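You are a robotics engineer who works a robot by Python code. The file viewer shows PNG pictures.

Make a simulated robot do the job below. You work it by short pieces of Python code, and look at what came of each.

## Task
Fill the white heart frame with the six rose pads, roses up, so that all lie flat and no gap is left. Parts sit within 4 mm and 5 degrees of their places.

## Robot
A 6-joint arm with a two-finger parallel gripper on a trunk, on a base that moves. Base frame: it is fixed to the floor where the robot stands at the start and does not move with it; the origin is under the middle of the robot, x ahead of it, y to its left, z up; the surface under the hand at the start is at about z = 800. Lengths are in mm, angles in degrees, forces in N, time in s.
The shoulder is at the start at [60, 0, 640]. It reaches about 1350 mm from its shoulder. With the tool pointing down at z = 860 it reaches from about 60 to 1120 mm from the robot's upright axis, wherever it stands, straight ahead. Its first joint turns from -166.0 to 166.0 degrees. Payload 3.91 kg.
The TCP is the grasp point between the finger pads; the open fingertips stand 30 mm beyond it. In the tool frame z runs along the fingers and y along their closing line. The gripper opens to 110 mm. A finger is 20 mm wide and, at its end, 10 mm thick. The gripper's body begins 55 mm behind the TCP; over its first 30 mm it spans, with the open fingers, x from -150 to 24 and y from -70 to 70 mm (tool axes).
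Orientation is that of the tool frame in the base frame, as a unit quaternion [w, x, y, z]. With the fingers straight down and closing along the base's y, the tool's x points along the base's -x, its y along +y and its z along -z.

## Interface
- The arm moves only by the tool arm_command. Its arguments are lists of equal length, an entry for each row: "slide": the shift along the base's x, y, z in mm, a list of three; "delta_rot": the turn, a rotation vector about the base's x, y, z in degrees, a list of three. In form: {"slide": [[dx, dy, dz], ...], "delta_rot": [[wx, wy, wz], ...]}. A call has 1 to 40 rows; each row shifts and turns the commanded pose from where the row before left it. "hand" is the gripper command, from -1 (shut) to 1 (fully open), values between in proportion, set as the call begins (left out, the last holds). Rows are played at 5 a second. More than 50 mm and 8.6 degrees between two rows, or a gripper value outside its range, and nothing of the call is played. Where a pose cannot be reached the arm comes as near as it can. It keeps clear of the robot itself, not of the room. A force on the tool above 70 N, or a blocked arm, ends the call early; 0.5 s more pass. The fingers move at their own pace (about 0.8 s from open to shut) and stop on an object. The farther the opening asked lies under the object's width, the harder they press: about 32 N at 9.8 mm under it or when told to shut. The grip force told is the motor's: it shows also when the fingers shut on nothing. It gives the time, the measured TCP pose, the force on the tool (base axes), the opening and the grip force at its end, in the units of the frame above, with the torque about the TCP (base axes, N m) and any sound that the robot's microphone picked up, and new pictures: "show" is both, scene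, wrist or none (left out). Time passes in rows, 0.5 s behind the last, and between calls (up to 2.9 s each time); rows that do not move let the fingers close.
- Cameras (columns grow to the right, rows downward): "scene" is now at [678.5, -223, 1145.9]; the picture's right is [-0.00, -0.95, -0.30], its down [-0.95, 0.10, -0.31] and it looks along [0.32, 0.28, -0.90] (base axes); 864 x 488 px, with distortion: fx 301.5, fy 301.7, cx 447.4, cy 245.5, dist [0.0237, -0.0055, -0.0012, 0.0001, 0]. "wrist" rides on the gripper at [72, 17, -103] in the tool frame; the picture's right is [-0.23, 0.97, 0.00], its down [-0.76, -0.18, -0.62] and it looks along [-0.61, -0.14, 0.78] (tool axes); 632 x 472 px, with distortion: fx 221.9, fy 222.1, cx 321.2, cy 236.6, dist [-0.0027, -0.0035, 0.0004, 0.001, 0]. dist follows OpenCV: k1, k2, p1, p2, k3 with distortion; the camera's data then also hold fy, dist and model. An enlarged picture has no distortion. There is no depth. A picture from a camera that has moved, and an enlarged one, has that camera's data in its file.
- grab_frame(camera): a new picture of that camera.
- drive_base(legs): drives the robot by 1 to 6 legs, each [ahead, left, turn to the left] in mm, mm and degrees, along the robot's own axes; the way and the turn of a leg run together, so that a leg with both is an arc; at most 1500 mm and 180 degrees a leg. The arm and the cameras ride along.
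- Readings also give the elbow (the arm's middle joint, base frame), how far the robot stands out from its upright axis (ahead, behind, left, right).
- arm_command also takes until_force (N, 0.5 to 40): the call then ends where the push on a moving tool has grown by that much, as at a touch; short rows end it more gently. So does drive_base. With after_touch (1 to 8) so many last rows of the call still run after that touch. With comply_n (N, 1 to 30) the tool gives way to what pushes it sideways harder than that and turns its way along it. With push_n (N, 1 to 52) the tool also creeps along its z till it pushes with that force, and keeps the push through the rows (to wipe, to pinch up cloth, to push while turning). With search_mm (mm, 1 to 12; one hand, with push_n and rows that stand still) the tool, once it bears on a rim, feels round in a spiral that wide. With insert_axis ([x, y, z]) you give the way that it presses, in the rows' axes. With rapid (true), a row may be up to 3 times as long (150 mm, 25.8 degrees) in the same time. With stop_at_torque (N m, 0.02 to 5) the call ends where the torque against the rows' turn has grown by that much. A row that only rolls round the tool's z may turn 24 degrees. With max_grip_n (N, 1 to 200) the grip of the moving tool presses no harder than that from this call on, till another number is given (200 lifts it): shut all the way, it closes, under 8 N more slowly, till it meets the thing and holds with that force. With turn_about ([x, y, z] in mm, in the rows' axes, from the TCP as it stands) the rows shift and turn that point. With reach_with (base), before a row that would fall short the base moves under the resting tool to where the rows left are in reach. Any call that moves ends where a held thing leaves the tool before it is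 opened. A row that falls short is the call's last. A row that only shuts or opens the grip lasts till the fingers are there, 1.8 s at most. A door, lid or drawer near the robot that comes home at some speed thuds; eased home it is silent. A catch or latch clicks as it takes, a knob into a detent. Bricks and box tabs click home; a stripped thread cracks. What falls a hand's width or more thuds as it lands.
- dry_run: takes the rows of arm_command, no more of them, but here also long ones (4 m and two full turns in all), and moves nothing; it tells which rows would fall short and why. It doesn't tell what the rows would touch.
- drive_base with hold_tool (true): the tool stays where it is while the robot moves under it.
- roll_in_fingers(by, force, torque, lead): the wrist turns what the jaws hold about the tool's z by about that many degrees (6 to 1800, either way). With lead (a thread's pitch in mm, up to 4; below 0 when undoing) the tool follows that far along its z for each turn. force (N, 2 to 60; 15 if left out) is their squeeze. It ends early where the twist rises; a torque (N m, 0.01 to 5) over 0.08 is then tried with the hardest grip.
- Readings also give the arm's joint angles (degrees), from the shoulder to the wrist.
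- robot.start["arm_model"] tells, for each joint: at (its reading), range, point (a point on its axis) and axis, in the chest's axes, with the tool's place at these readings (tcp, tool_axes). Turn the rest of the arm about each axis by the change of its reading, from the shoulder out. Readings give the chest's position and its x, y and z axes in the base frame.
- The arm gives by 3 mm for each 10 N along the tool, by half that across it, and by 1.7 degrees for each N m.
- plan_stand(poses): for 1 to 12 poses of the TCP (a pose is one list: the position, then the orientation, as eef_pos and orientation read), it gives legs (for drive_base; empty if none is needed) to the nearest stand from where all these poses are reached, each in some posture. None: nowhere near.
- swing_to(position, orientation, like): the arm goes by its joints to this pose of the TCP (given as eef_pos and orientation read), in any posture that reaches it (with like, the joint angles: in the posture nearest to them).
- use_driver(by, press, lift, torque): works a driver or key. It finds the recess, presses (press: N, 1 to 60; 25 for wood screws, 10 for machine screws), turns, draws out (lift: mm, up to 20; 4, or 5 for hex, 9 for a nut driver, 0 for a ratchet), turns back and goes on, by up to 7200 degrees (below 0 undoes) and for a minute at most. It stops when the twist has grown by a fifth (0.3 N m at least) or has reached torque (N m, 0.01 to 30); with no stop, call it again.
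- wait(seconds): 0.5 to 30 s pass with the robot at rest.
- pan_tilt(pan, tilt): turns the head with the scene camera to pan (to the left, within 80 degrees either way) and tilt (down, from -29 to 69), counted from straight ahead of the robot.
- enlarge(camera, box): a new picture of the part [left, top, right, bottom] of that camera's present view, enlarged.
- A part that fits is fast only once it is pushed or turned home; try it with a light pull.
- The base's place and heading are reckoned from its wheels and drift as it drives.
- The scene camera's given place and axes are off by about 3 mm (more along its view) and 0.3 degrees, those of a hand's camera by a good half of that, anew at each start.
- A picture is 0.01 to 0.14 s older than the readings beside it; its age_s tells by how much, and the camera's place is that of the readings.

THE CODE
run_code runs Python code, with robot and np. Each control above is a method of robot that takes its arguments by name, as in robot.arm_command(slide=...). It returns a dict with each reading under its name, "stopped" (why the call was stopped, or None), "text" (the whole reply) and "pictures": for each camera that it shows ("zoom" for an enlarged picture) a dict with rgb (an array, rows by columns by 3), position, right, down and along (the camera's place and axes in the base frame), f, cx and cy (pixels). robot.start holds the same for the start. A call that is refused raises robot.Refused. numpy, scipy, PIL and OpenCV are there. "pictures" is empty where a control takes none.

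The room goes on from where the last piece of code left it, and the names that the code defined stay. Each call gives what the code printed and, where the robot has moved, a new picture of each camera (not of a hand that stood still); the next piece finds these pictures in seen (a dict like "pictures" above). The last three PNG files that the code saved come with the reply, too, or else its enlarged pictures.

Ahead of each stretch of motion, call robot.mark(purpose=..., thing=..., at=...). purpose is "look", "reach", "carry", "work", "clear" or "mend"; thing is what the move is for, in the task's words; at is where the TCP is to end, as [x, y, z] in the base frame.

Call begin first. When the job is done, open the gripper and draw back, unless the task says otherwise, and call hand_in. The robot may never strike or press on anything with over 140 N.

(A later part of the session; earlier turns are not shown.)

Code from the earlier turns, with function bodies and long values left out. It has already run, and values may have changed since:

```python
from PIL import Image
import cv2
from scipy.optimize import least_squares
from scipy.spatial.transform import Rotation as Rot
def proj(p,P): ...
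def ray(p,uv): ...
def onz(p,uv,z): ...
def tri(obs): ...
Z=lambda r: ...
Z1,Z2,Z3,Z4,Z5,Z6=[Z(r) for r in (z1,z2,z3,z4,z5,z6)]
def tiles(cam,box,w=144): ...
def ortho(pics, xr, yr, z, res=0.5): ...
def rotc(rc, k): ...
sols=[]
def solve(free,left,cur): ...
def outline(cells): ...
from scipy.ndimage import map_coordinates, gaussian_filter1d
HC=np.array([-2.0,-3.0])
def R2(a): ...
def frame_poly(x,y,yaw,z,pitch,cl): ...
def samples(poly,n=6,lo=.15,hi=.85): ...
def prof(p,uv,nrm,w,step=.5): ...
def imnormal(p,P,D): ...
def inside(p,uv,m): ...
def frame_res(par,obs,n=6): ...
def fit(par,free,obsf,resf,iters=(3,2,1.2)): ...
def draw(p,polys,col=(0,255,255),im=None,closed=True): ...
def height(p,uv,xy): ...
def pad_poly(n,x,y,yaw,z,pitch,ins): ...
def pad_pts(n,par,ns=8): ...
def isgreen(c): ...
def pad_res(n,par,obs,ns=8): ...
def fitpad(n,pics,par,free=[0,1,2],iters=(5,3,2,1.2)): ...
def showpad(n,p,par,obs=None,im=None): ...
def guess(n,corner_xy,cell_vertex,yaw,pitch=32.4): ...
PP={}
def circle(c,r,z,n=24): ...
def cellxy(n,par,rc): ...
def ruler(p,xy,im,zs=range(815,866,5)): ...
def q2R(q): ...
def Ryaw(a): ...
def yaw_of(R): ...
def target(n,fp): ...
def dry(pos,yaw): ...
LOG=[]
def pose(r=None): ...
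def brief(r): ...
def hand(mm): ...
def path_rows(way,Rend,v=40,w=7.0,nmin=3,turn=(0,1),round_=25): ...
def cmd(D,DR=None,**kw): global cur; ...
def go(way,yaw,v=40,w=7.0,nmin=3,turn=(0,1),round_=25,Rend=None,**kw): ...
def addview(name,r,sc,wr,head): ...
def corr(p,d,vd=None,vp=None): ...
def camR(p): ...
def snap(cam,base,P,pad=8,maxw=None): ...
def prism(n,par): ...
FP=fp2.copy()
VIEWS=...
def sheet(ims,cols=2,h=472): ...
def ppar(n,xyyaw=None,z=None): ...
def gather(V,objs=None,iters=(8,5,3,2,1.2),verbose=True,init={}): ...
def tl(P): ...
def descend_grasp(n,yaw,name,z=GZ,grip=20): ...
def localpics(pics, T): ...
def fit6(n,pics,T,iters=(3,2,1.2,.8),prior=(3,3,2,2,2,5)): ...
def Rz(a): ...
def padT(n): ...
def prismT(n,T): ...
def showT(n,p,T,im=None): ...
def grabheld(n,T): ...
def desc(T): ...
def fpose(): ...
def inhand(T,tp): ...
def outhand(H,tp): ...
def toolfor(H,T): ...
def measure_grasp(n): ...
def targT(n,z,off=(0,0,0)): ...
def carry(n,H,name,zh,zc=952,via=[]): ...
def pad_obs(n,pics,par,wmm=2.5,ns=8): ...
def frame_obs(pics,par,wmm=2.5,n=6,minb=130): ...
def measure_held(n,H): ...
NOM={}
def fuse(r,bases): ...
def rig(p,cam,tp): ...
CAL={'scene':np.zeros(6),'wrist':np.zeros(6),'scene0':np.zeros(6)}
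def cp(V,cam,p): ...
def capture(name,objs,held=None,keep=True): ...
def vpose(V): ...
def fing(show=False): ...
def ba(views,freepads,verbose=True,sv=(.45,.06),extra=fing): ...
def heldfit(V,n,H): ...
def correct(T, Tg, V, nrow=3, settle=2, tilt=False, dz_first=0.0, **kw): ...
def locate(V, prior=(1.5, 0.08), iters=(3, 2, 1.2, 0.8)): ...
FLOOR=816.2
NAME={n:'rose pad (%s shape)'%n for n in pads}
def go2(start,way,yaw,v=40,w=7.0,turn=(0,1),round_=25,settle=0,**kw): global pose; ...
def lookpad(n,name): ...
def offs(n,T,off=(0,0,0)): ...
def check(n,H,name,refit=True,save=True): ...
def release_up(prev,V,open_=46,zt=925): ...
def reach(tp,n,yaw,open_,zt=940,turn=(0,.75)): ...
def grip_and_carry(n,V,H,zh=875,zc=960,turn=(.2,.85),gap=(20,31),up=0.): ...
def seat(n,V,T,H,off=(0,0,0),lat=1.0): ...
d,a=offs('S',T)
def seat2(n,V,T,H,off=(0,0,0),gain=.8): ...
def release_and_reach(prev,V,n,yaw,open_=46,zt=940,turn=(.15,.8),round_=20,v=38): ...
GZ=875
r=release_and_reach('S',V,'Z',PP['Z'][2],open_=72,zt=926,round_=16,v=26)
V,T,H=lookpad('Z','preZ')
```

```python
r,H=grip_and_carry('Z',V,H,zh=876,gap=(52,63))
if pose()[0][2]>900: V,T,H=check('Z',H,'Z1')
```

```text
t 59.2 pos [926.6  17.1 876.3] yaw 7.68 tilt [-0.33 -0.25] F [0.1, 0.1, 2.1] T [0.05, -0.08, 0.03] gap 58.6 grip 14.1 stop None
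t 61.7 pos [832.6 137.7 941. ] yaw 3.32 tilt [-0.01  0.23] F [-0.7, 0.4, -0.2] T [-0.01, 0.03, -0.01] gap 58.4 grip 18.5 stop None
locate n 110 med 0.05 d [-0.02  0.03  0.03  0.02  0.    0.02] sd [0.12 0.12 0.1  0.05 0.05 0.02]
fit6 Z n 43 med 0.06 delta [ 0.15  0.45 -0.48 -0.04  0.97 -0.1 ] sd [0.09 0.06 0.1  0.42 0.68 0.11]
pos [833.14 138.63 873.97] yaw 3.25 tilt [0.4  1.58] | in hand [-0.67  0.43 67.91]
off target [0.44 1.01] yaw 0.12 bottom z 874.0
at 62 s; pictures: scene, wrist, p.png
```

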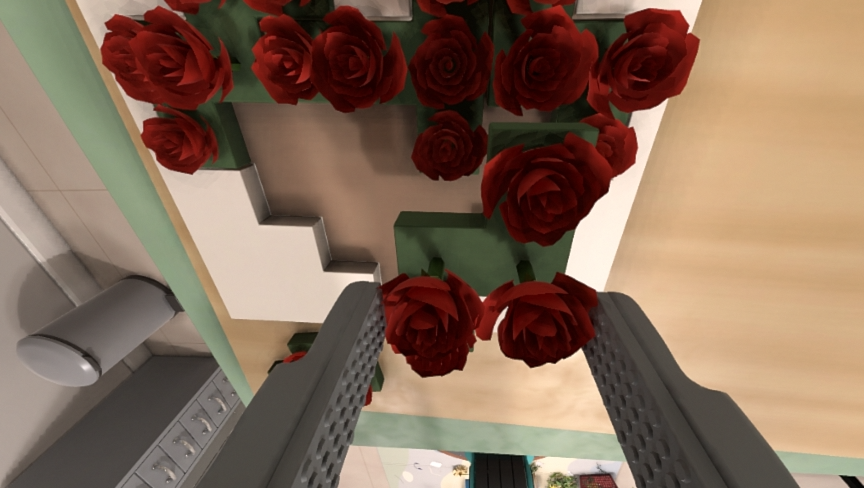

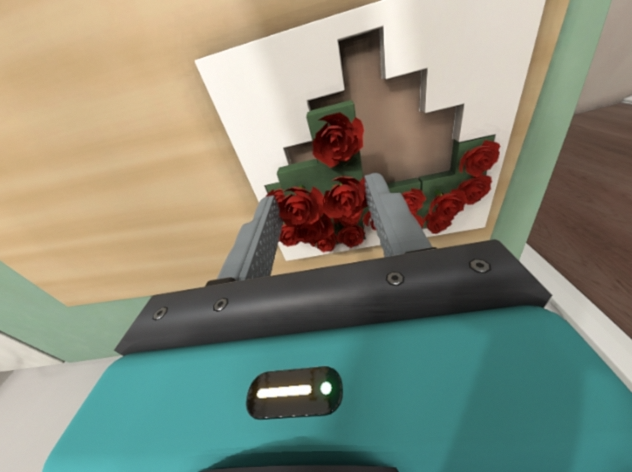

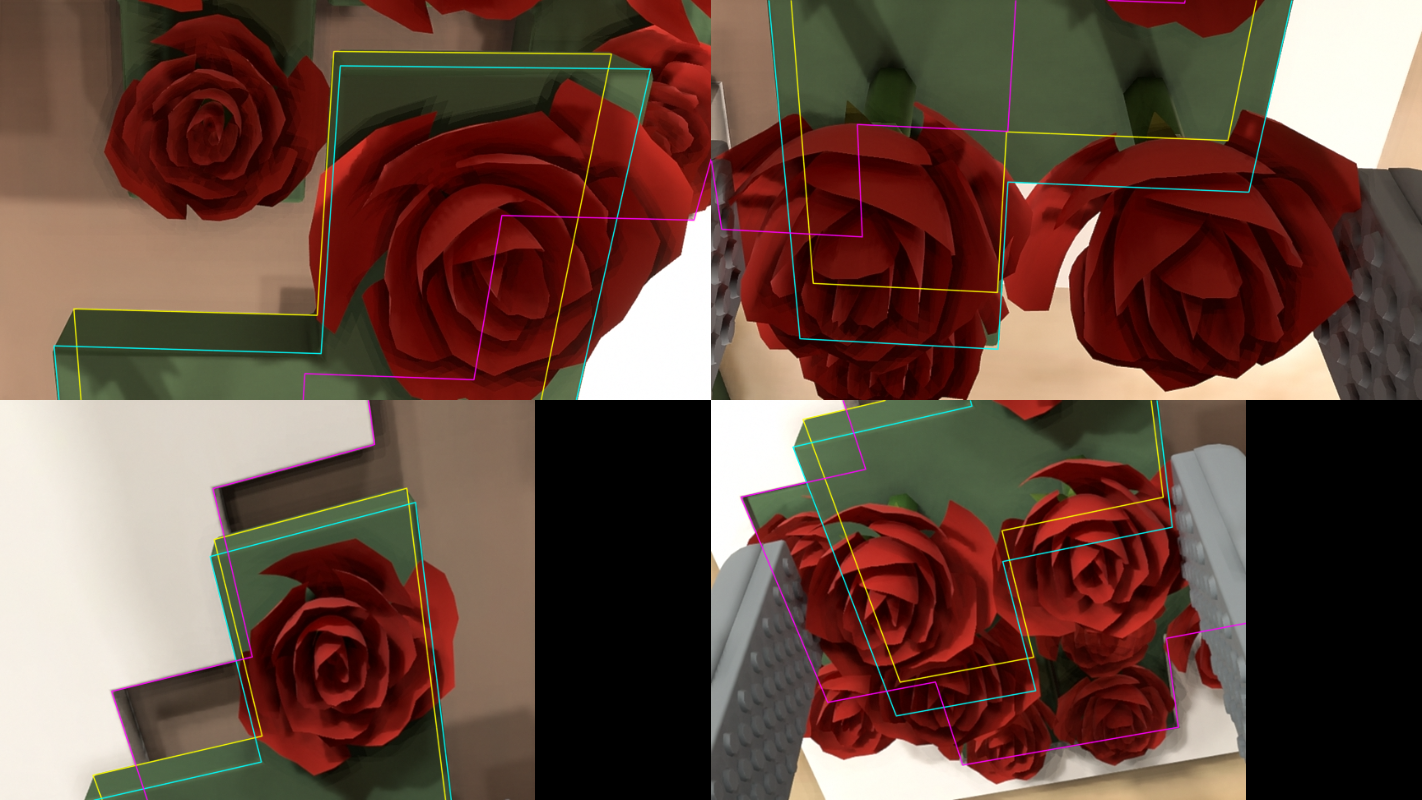

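```python
r=correct(T,targT('Z',831,(-.2,.25,0)),V,nrow=7,settle=2,until_force=3)
V,T,H=check('Z',H,'Z2',refit=False)
d,a=offs('Z',T,(-.2,0,0))
if abs(d).max()<.9 and abs(a)<.5 and not r['stopped']: V,T,H=seat2('Z',V,T,H,(-.2,-.1,0),gain=.7)
```

```text
move [ -0.64  -0.76 -42.97] [ 0.    0.   -0.12]
t 64.5 pos [831.1 137.3 898. ] yaw 3.32 tilt [-0.01  0.23] F [-0.1, 0.4, -0.2] T [-0.02, 0.0, 0.0] gap 58.4 grip 18.9 stop None
locate n 93 med 0.06 d [ 0.26  0.63  0.48  0.   -0.    0.09] sd [0.08 0.08 0.08 0.04 0.05 0.03]
off target [-0.49  0.84] yaw 0.21 bottom z 831.8
t 66.3 pos [831.  135.8 883.8] yaw 2.75 tilt [-0.01  0.23] F [1.1, 1.2, -0.9] T [0.06, -0.03, 0.01] gap 58.4 grip 18.4 stop stopped in row 5: the force on the tool changed by as much as was asked; the commanded pose now lies on the row's line, as far along as the tool got
locate n 105 med 0.07 d [ 0.19  0.27 -0.3   0.03 -0.04  0.07] sd [0.07 0.06 0.05 0.03 0.04 0.03]
off target [-0.88 -0.41] yaw -0.29 bottom z 816.0
at 66 s; pictures: scene, wrist, p.png
```

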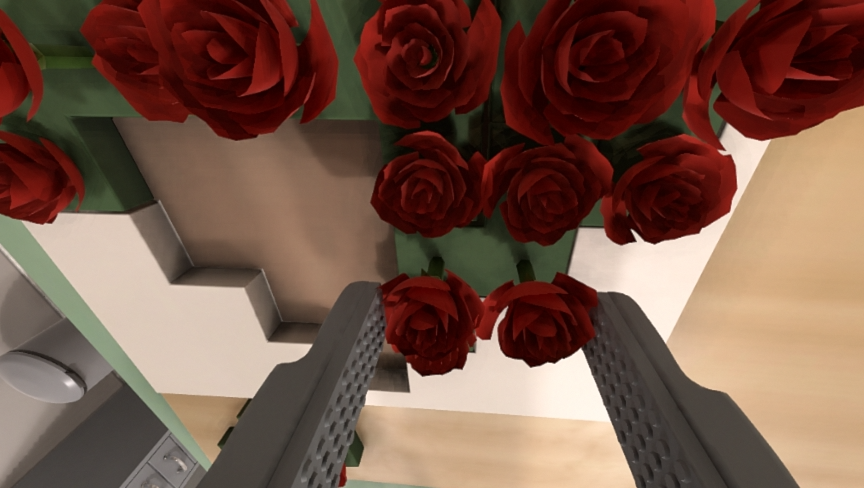

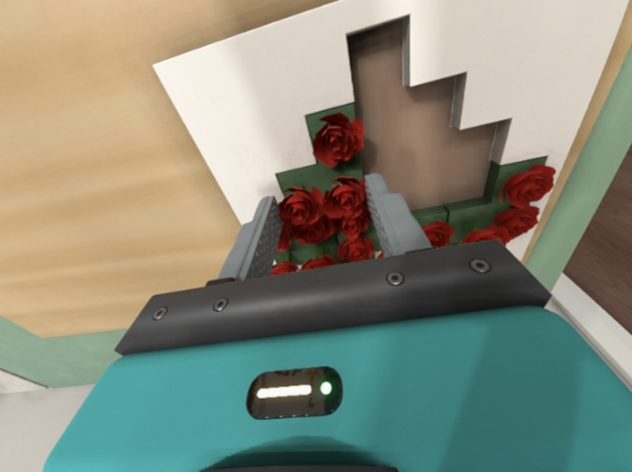

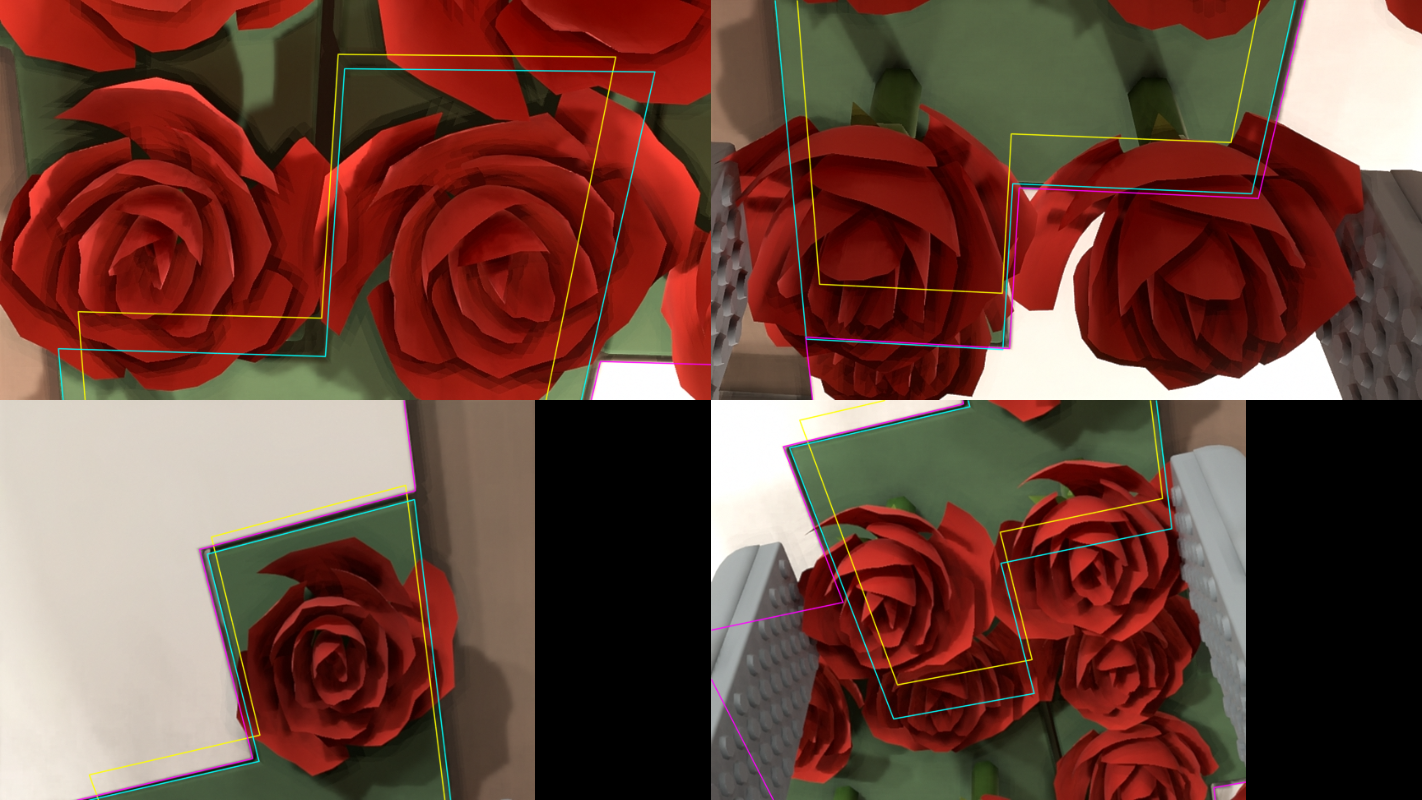

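```python
tp=release_up('Z',V,open_=72)
r=reach(tp,'L',PP['L'][2]-90,46)
V,T,H=lookpad('L','preL')
```

```text
t 68.0 pos [832.5 137.9 924.8] yaw 2.75 tilt [-0.01  0.34] F [-0.5, 0.1, -0.1] T [0.0, 0.0, 0.04] gap 72.3 grip 0.0 stop None
t 73.4 pos [ 719.5 -321.   872.8] yaw -56.05 tilt [-0.05  0.15] F [0.1, 0.0, -0.4] T [0.01, 0.0, -0.02] gap 46.6 grip 0.1 stop None
fit6 L n 34 med 0.02 delta [ 0.19 -0.37 -0.12  0.14 -0.16 -0.  ] sd [0.06 0.06 0.21 0.28 0.25 0.08]
pos [ 716.87 -321.02  808.19] yaw 33.89 tilt [ 0.14 -0.16] | in hand [ 0.87 -1.43 65.36] rel yaw -89.88
at 73 s; pictures: scene, wrist, p.png
```

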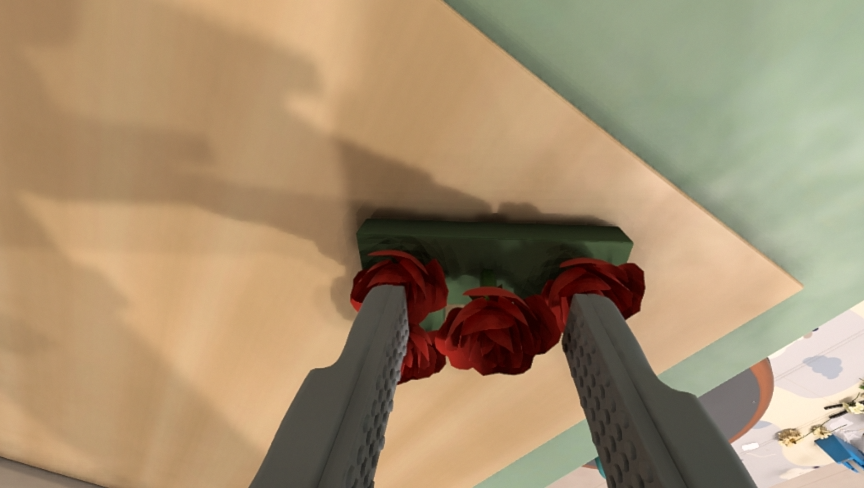

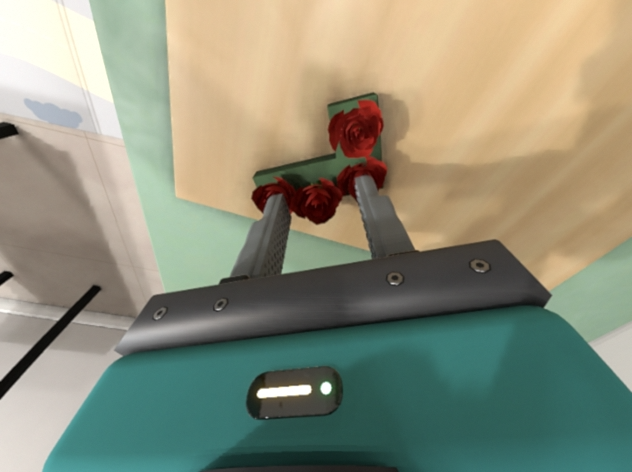

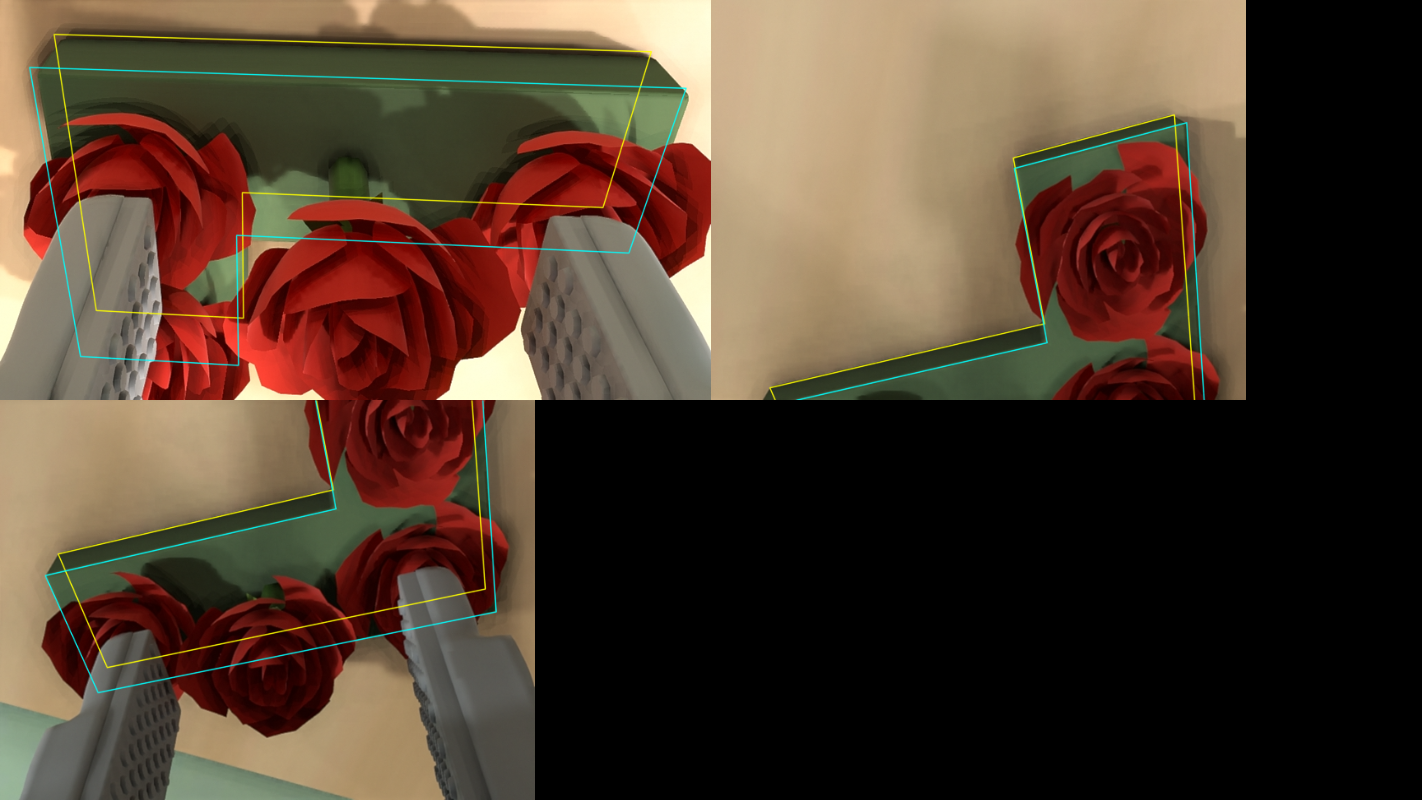

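```python
r,H=grip_and_carry('L',V,H,zh=876,up=1.0)
if pose()[0][2]>900: V,T,H=check('L',H,'L1')
```

```text
t 75.4 pos [ 718.1 -319.1  876.1] yaw -55.95 tilt [-0.2   0.11] F [0.1, -0.3, -0.3] T [-0.03, -0.01, 0.01] gap 26.6 grip 18.3 stop None
t 82.1 pos [859.6 220.9 942.6] yaw 3.09 tilt [ 0.12 -0.23] F [-0.3, -0.3, 1.0] T [-0.01, 0.01, 0.02] gap 26.6 grip 18.9 stop None
locate n 81 med 0.07 d [ 0.27  0.06  0.37 -0.08  0.   -0.07] sd [0.13 0.12 0.14 0.06 0.05 0.02]
fit6 L n 21 med 0.05 delta [ 0.53  0.44 -0.36  0.17  0.28  0.11] sd [0.07 0.08 0.1  0.31 0.59 0.11]
pos [860.07 220.83 877.29] yaw 93.03 tilt [0.5  0.03] | in hand [ 0.32  0.41 66.72]
off target [-0.24  1.53] yaw -0.09 bottom z 877.3
at 82 s; pictures: scene, wrist, p.png
```

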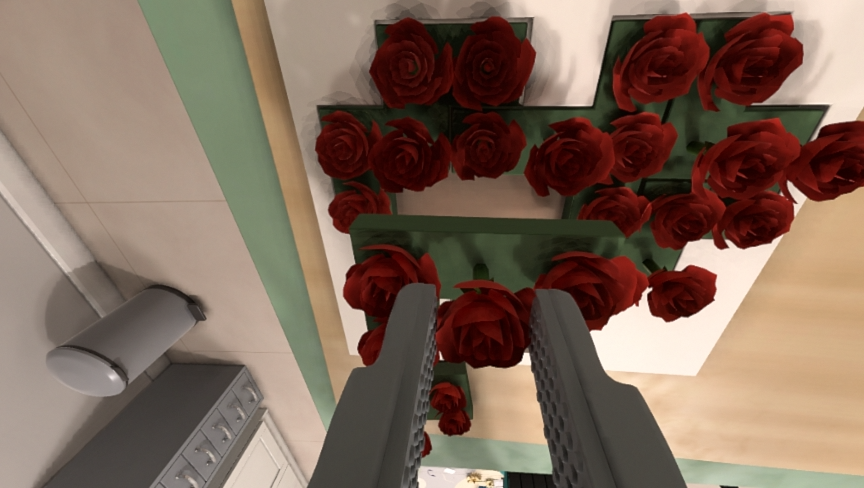

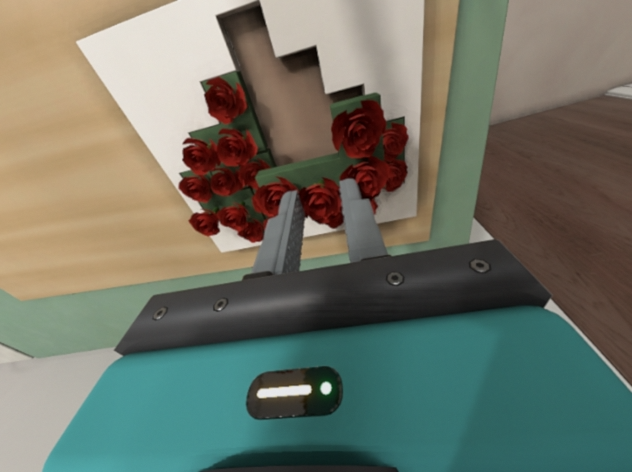

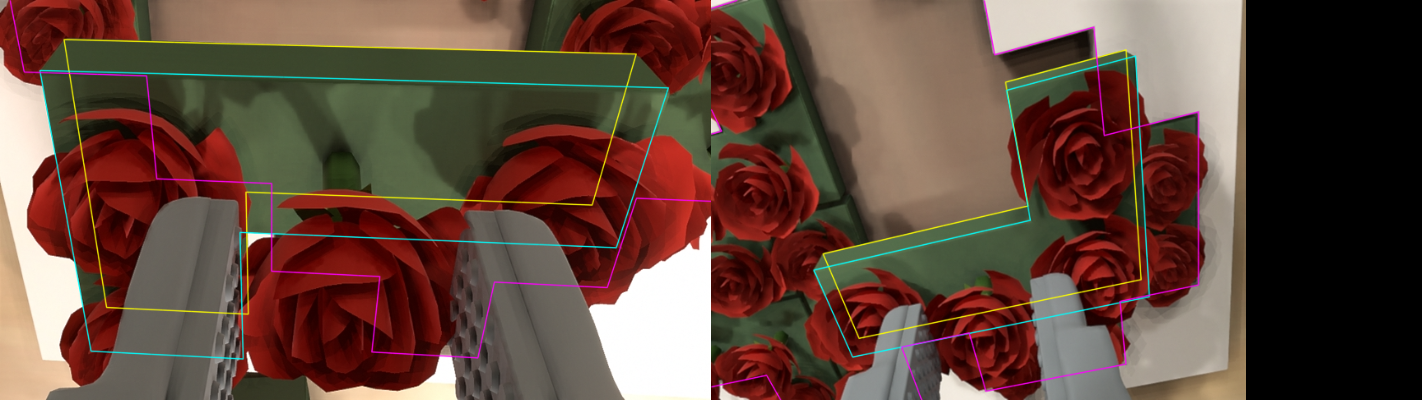

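```python
def cell_of(P):
    v=(np.atleast_2d(P)[:,:2]-FP[:2])@R2(FP[2])/FP[4]+HC; return [(-int(round(a)),-int(round(b))) for a,b in v]
def gaps(V,laid,free):
    pics=[cp(V,c,p) for c,o,p in V['pics'] if o=='F']
    for n in laid:
        xy,yw=target(n,FP); g=ppar(n,[*xy,yw],FLOOR); P,D=pad_pts(n,g); out=np.c_[D[:,1],-D[:,0],np.zeros(len(D))]
        nb=cell_of(P+out*8); own=cell_of(P-out*8); acc={}
        for p,idx,q,nr,sc in pad_obs(n,pics,g,2.0):
            e=((q-proj(p,P[idx]))*nr).sum(1)/sc
            for i,x in zip(idx,e):
                if nb[i] in free: acc.setdefault((own[i],nb[i]),[]).append(x)
        for k,v in sorted(acc.items()): print(n,k,'sticks out by %.2f'%np.median(v),'n',len(v),'spread %.2f'%np.std(v))
gaps(V,'WTZ',set(sols[0]['L'][0])|set(sols[0]['P'][0]))
```

```text
W ((2, 0), (2, 1)) sticks out by -0.92 n 3 spread 0.01
T ((1, 2), (2, 2)) sticks out by -0.46 n 1 spread 0.00
T ((1, 3), (2, 3)) sticks out by -0.32 n 1 spread 0.00
T ((2, 4), (2, 3)) sticks out by 0.60 n 11 spread 0.16
Z ((3, 4), (3, 3)) sticks out by -0.51 n 4 spread 0.12
Z ((4, 4), (4, 3)) sticks out by -0.26 n 3 spread 0.20
at 82 s; pictures: none, as the robot has not moved
```

```python
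off=(.4,.3,0)
r=correct(T,targT('L',831,(.4,.55,0)),V,nrow=7,settle=2,until_force=3)
V,T,H=check('L',H,'L2',refit=False)
d,a=offs('L',T,off)
if abs(d).max()<.75 and abs(a)<.5 and not r['stopped']: V,T,H=seat2('L',V,T,H,off,gain=.6)
```

```text
move [  0.64  -0.98 -46.29] [0.   0.   0.09]
t 84.8 pos [860.7 218.3 896.8] yaw 3.09 tilt [ 0.   -0.11] F [-0.1, 0.0, 0.2] T [0.02, 0.01, -0.02] gap 26.6 grip 19.2 stop None
locate n 90 med 0.04 d [ 0.63 -0.13  0.02 -0.04  0.    0.01] sd [0.07 0.06 0.08 0.03 0.04 0.02]
off target [ 0.61 -0.37] yaw -0.07 bottom z 831.0
t 86.7 pos [860.3 218.6 881.9] yaw 3.21 tilt [ 0.01 -0.23] F [-0.7, 0.5, 0.8] T [-0.02, 0.02, 0.02] gap 26.6 grip 18.7 stop stopped in row 5: the force on the tool changed by as much as was asked; the commanded pose now lies on the row's line, as far along as the tool got
locate n 95 med 0.04 d [ 0.05  0.44 -0.3  -0.09  0.03 -0.02] sd [0.05 0.06 0.07 0.03 0.04 0.03]
off target [0.03 0.25] yaw -0.03 bottom z 815.8
at 87 s; pictures: scene, wrist, p.png
```

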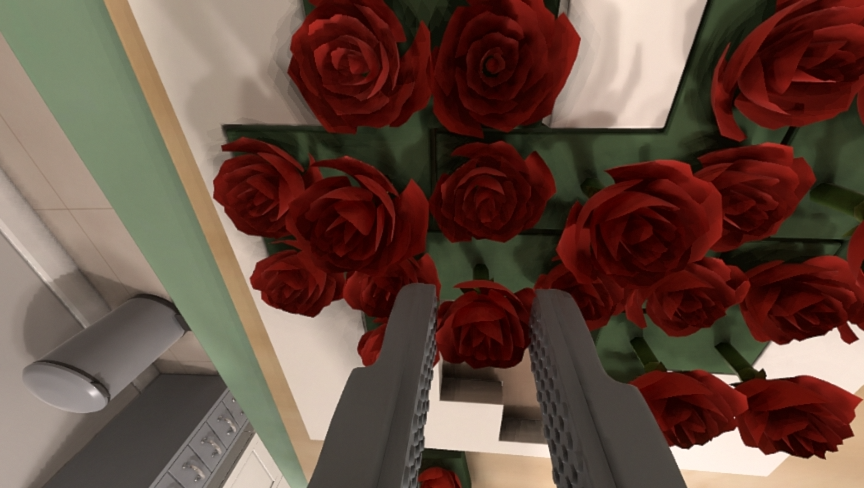

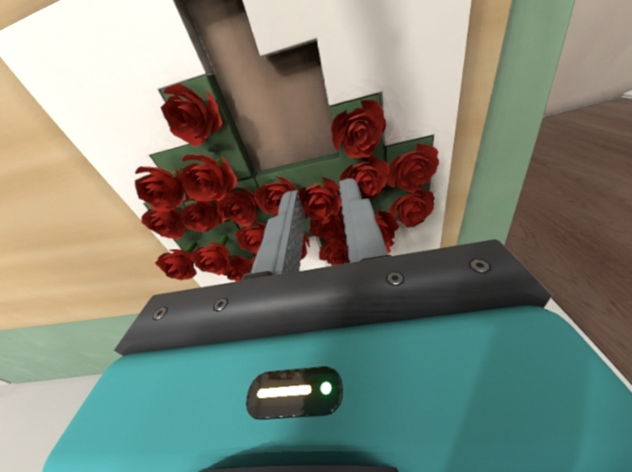

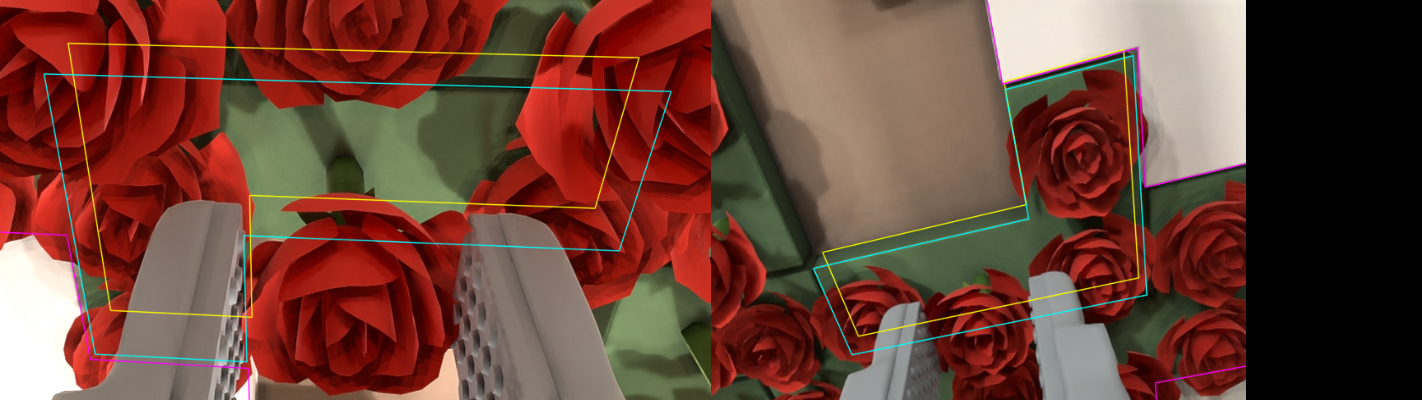

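```python
r=release_and_reach('L',V,'P',PP['P'][2],open_=46,zt=930,round_=16,v=34)
V,T,H=lookpad('P','preP')
```

```text
t 87.3 pos [861. 221. 882.] yaw 2.98 tilt [-0.11 -0.12] F [1.0, 0.4, -0.5] T [0.0, -0.01, 0.02] gap 45.4 grip 0.1 stop None
t 90.6 pos [653.6 253.5 875.2] yaw 11.48 tilt [-0.23 -0.02] F [0.3, 0.3, 0.3] T [-0.01, 0.01, -0.02] gap 45.4 grip 0.0 stop None
fit6 P n 17 med 0.02 delta [ 0.07 -0.07 -0.31 -0.01 -0.06 -0.02] sd [0.08 0.06 0.14 0.23 0.25 0.1 ]
pos [653.77 252.72 807.99] yaw 11.35 tilt [-0.01 -0.06] | in hand [-0.52 -0.44 67.07] rel yaw 0.20
at 91 s; pictures: scene, wrist, p.png
```

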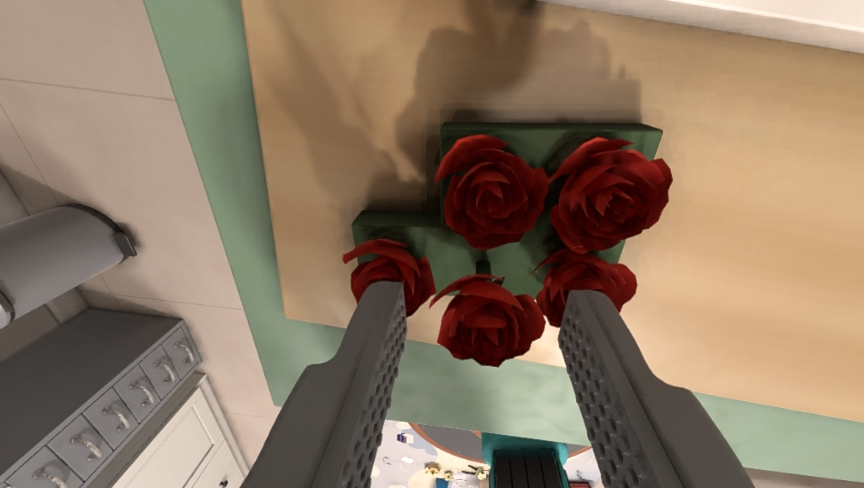

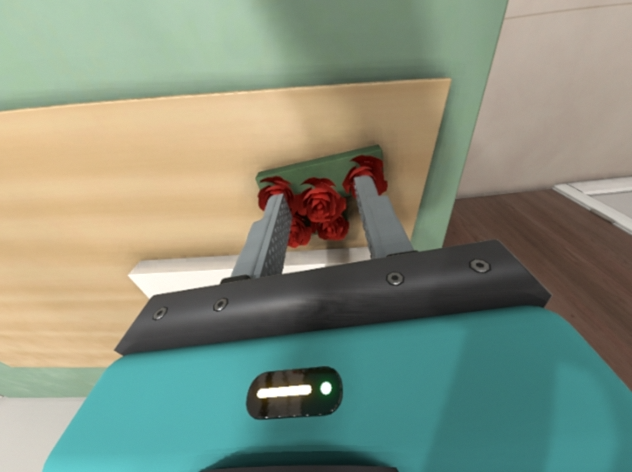

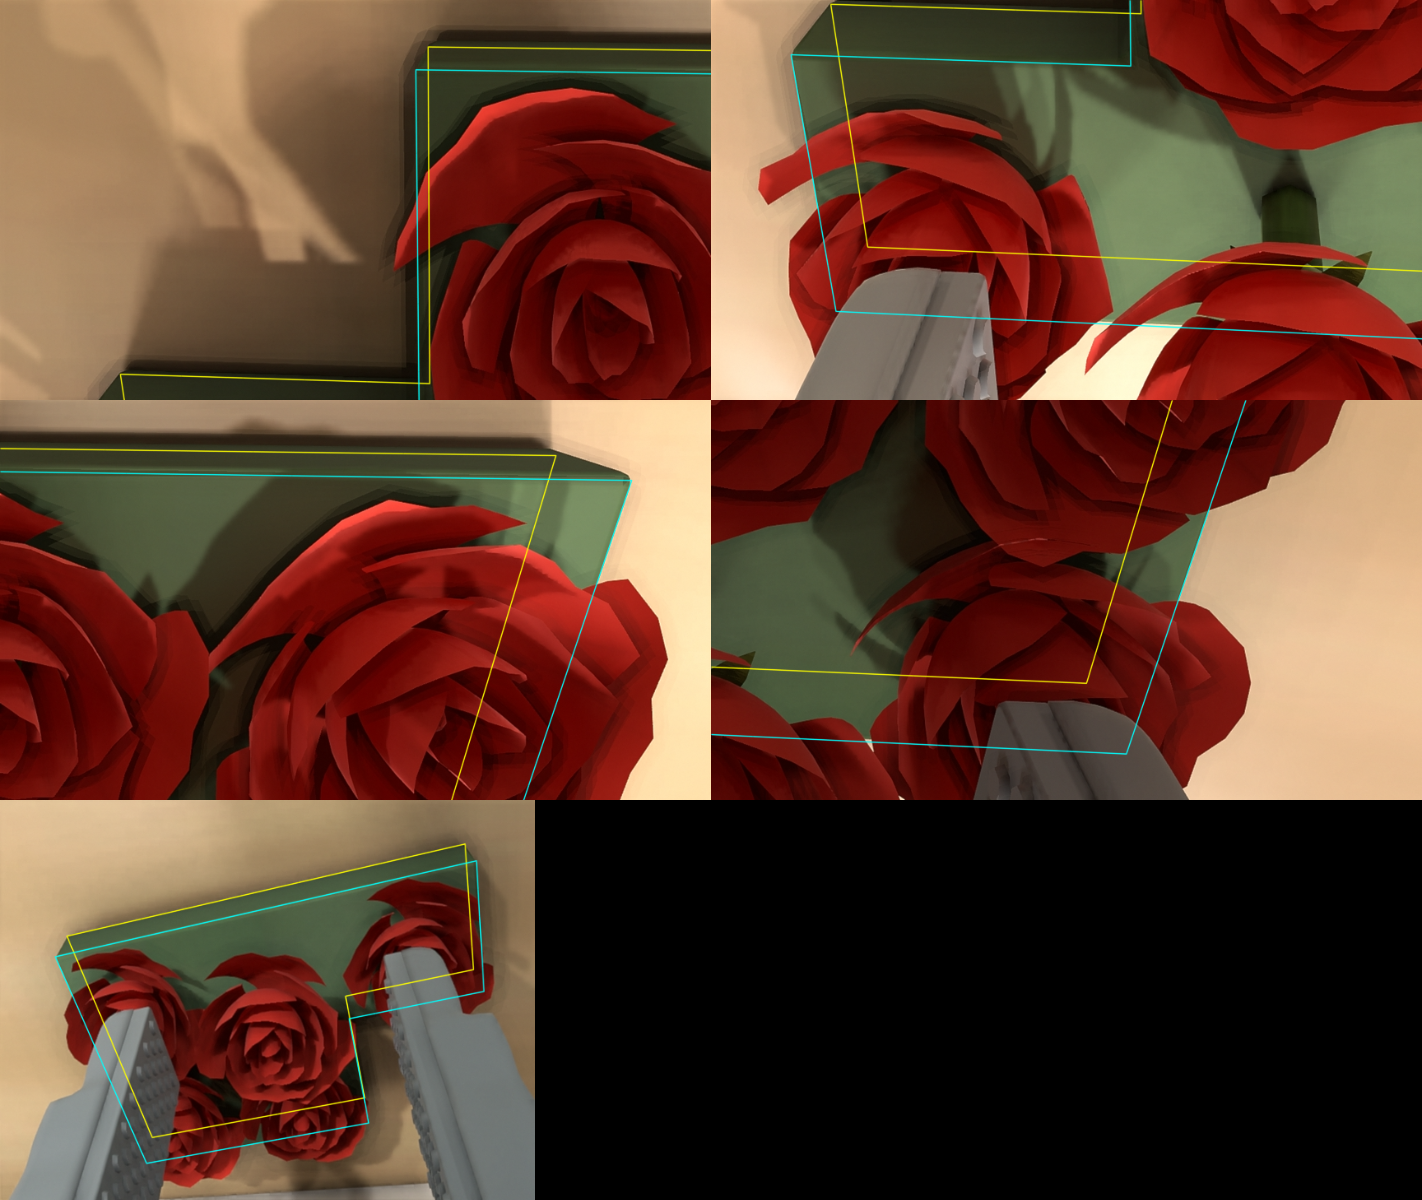

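```python
r,H=grip_and_carry('P',V,H,zh=877,zc=958,turn=(.12,.9))
if pose()[0][2]>900:
    V,T,H=check('P',H,'P1'); gaps(V,'LZ',set(sols[0]['P'][0]))
```

```text
t 91.6 pos [654.7 253.9 873.4] yaw 11.48 tilt [-0.35  0.08] F [-0.3, -0.3, 0.1] T [0.02, -0.03, -0.03] gap 26.2 grip 18.8 stop None
t 96.9 pos [799.  182.6 943.8] yaw 93.16 tilt [-0.16 -0.17] F [-0.3, 0.7, -0.3] T [0.01, 0.01, -0.01] gap 26.2 grip 18.8 stop None
locate n 35 med 0.09 d [-0.83  0.36  0.12 -0.03 -0.08  0.03] sd [0.17 0.16 0.15 0.07 0.07 0.04]
fit6 P n 25 med 0.09 delta [ 0.14  1.27 -2.89 -0.08  2.    0.15] sd [0.13 0.2  0.2  1.93 0.39 0.13]
pos [798.44 184.64 874.01] yaw 93.21 tilt [-0.27  1.88] | in hand [-1.79 -0.2  69.96]
off target [0.34 0.81] yaw 0.08 bottom z 874.0
Z ((3, 4), (3, 3)) sticks out by -0.35 n 1 spread 0.00
Z ((4, 4), (4, 3)) sticks out by -0.27 n 1 spread 0.00
at 97 s; pictures: scene, wrist, p.png
```

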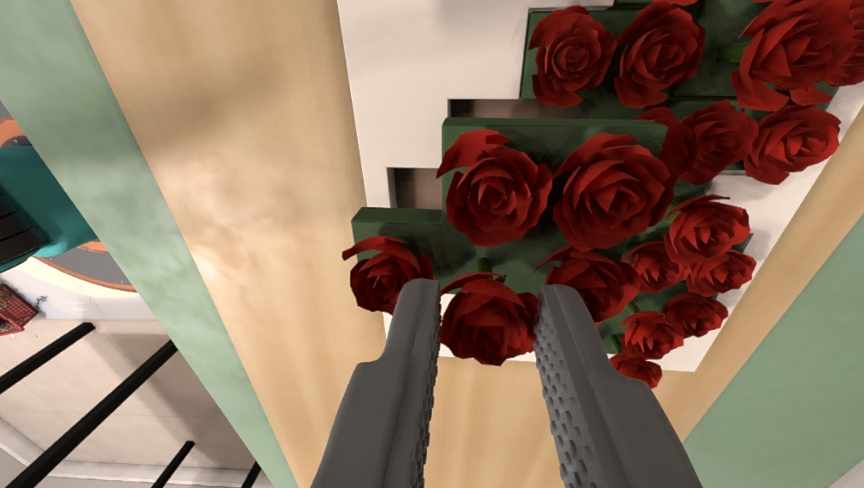

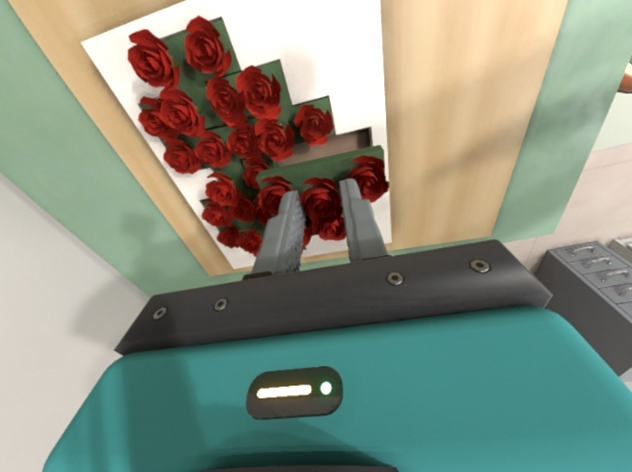

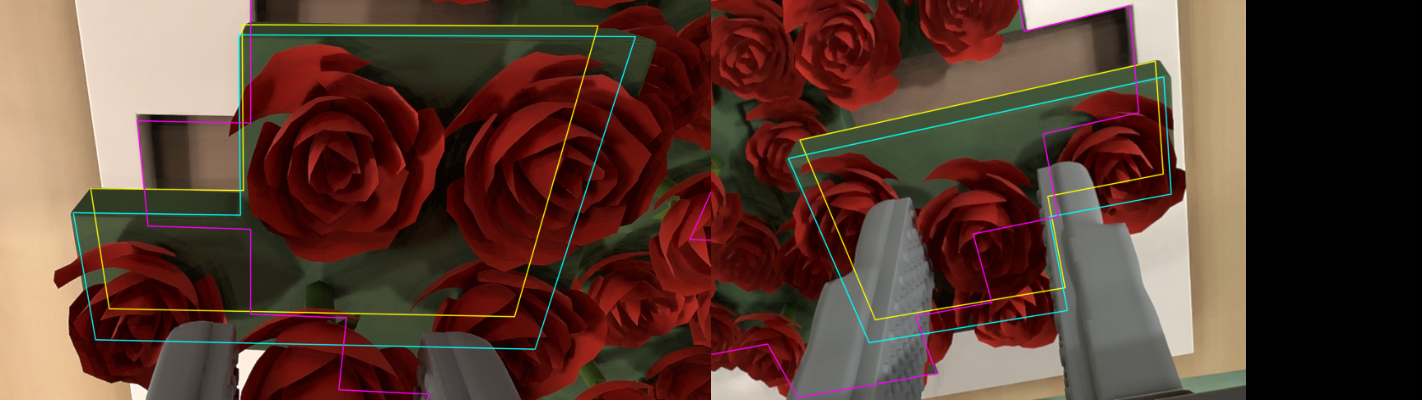

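```python
for r in LOG: print(r['time_s'],r['head pan, tilt'],end=' | ')
print()
for VV in [VIEWS[1],VIEWS[-1],V]:
    sc,w=VV['base']['scene'],VV['base']['wrist']; print(VV['name'],Rot.from_matrix(camR(sc)@camR(w).T@NOM['wrist'][1]@NOM['scene'][1].T).as_rotvec(degrees=True), VV['pose'][1].T@(sc['position']-VV['pose'][0]))
a=VIEWS[-1]['base']['scene']['rgb'][260:400,360:620]; b=V['base']['scene']['rgb'][260:400,360:620]
c=VIEWS[-1]['base']['wrist']['rgb'][160:300,190:450]; d=V['base']['wrist']['rgb'][160:300,190:450]
Image.fromarray(cv2.resize(np.vstack([np.hstack([a,c]),np.hstack([b,d])]),None,fx=3,fy=3,interpolation=cv2.INTER_CUBIC)).save('p.png')
```

```text
4.4 [17.4, -18.9] | 8.1 [4.1, 29.8] | 10.0 [4.1, 29.8] | 16.1 [4.1, 29.8] | 17.7 [4.1, 29.8] | 19.4 [4.1, 29.8] | 20.1 [4.1, 29.8] | 25.8 [4.1, 29.8] | 27.2 [4.1, 29.8] | 33.5 [4.1, 29.8] | 36.0 [4.1, 29.8] | 36.8 [4.1, 29.8] | 38.1 [4.1, 29.8] | 39.7 [4.1, 29.8] | 45.1 [4.1, 29.8] | 46.1 [4.1, 29.8] | 51.4 [4.1, 29.8] | 53.2 [4.1, 29.8] | 55.1 [4.1, 29.8] | 55.8 [4.1, 29.8] | 58.5 [4.1, 29.8] | 59.2 [4.1, 29.8] | 61.7 [4.1, 29.8] | 64.5 [4.1, 29.8] | 66.3 [4.1, 29.8] | 68.0 [4.1, 29.8] | 73.4 [4.1, 29.8] | 75.4 [4.1, 29.8] | 82.1 [4.1, 29.8] | 84.8 [4.1, 29.8] | 86.7 [4.1, 29.8] | 87.3 [4.1, 29.8] | 90.6 [4.1, 29.8] | 91.6 [4.1, 29.8] | 96.9 [4.1, 29.8] | 
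hoverW [0.05 0.05 0.04] [-61.99   6.82 -39.08]
placeW2 [-0.03  0.05 -0.  ] [-62.27   6.81 -38.78]
P1 [0.   0.18 0.03] [-62.29   6.3  -39.08]
at 97 s; pictures: p.png
```

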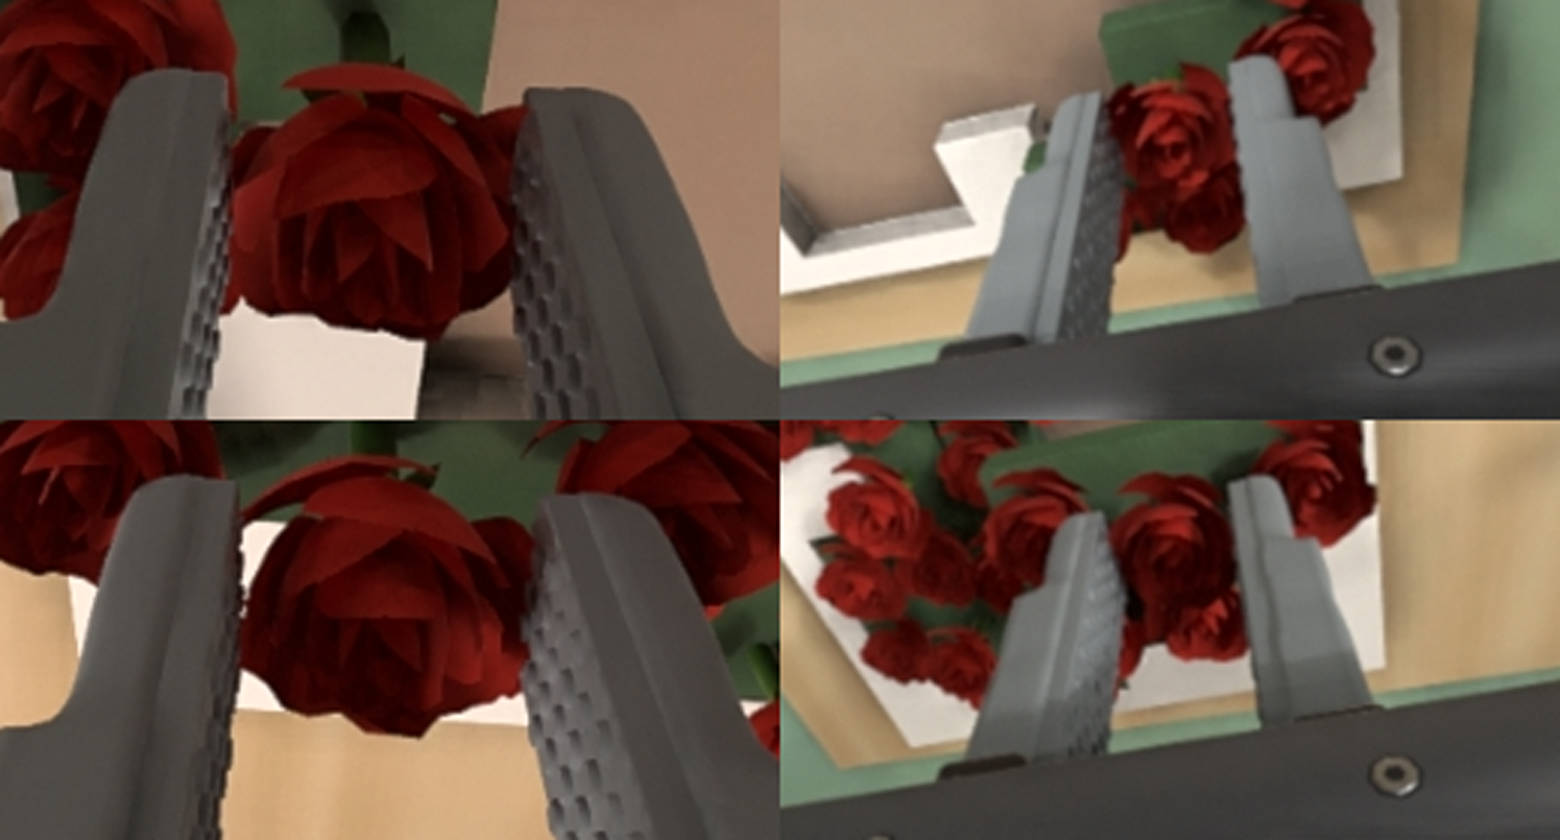

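```python
VP=V
# outer rim of the frame, from earlier views
inv=lambda P:(np.atleast_2d(P)[:,:2]-FP[:2])@R2(FP[2])
c1=cp(VIEWS[0],'scene',Z1); cs=inv(onz(c1,[(513,402),(546,53),(248,133),(173,444)],FP[3])); print(cs)
OUT=np.array([cs[[0,3],0].mean(),cs[[1,2],0].mean(),cs[[0,1],1].mean(),cs[[2,3],1].mean()])
def outer_pts(O,n=24):
    Q=np.array([[O[0],O[2]],[O[1],O[2]],[O[1],O[3]],[O[0],O[3]]])@R2(FP[2]).T+FP[:2]
    P,D=samples(np.c_[Q,np.full(4,FP[3])],n,.03,.97); return P,-D   # normal points into the white top
def white_obs(pics,P,D,wmm,rose=True):
    obs=[]
    for p in pics:
        uv,nr,sc=imnormal(p,P,D); ok=inside(p,uv,8)&((P-p['position'])@p['along']>10)
        if ok.sum()==0: continue
        w=max(3,wmm*np.median(sc[ok]))
        t,pr=prof(p,uv,nr,w); g=gaussian_filter1d(pr[...,2],1.2,axis=1,order=1)
        i=g[:,2:-2].argmax(1)+2; ar=np.arange(len(i)); gm=g[ar,i]
        den=g[ar,i-1]-2*gm+g[ar,i+1]; off=np.where(den<0,.5*(g[ar,i-1]-g[ar,i+1])/np.minimum(den,-1e-9),0)
        tt=t[i]+np.clip(off,-1,1)*.5; q=uv+nr*tt[:,None]
        outc=pr[ar,np.minimum(i+5,len(t)-1)]; inc=pr[ar,np.maximum(i-5,0)]
        ok&=(gm>2.5)&(abs(off)<1)&(outc.min(1)>115)&(outc.max(1)-outc.min(1)<50)&(outc[:,0]>=outc[:,2]-1)&inside(p,q,4)&(inc[:,1]>.6*inc[:,0])
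        idx=np.where(ok)[0]
        if len(idx): obs.append((p,idx,q[idx],nr[idx],sc[idx]))
    return obs
pics=[cp(VV,c,p) for VV in VIEWS for c,o,p in VV['pics'] if o=='F']+[cp(VV,c,p) for VV in VIEWS[2:] for c,p in VV['base'].items()]
for w in (2,1):
    obs=white_obs(pics,*outer_pts(OUT),w)
    r=least_squares(lambda O:np.concatenate([((proj(p,outer_pts(O)[0][i])-q)*nr).sum(1)/sc for p,i,q,nr,sc in obs]),OUT,loss='cauchy',f_scale=.15); OUT=r.x
print('outer',OUT,len(r.fun),np.median(abs(r.fun)))
# finger silhouette points in the old scene picture, as 3D points on the fingers' near side
I=(np.zeros(3),np.eye(3)); OLD=CAL['scene'].copy()
old=corr(rig(VIEWS[-1]['base']['scene'],'scene',I),OLD); new=VP['base']['scene']
Image.fromarray(cv2.resize(np.vstack([old['rgb'][270:488,290:720],new['rgb'][270:488,290:720]]),None,fx=3,fy=3,interpolation=cv2.INTER_CUBIC)).save('p.png')
```

```text
[[-125.73 -126.62]
 [  93.35 -126.52]
 [  94.72  126.63]
 [-125.47  125.16]]
outer [-125.94   94.29 -126.08  126.17] 483 0.11934908897262528
at 97 s; pictures: p.png
```

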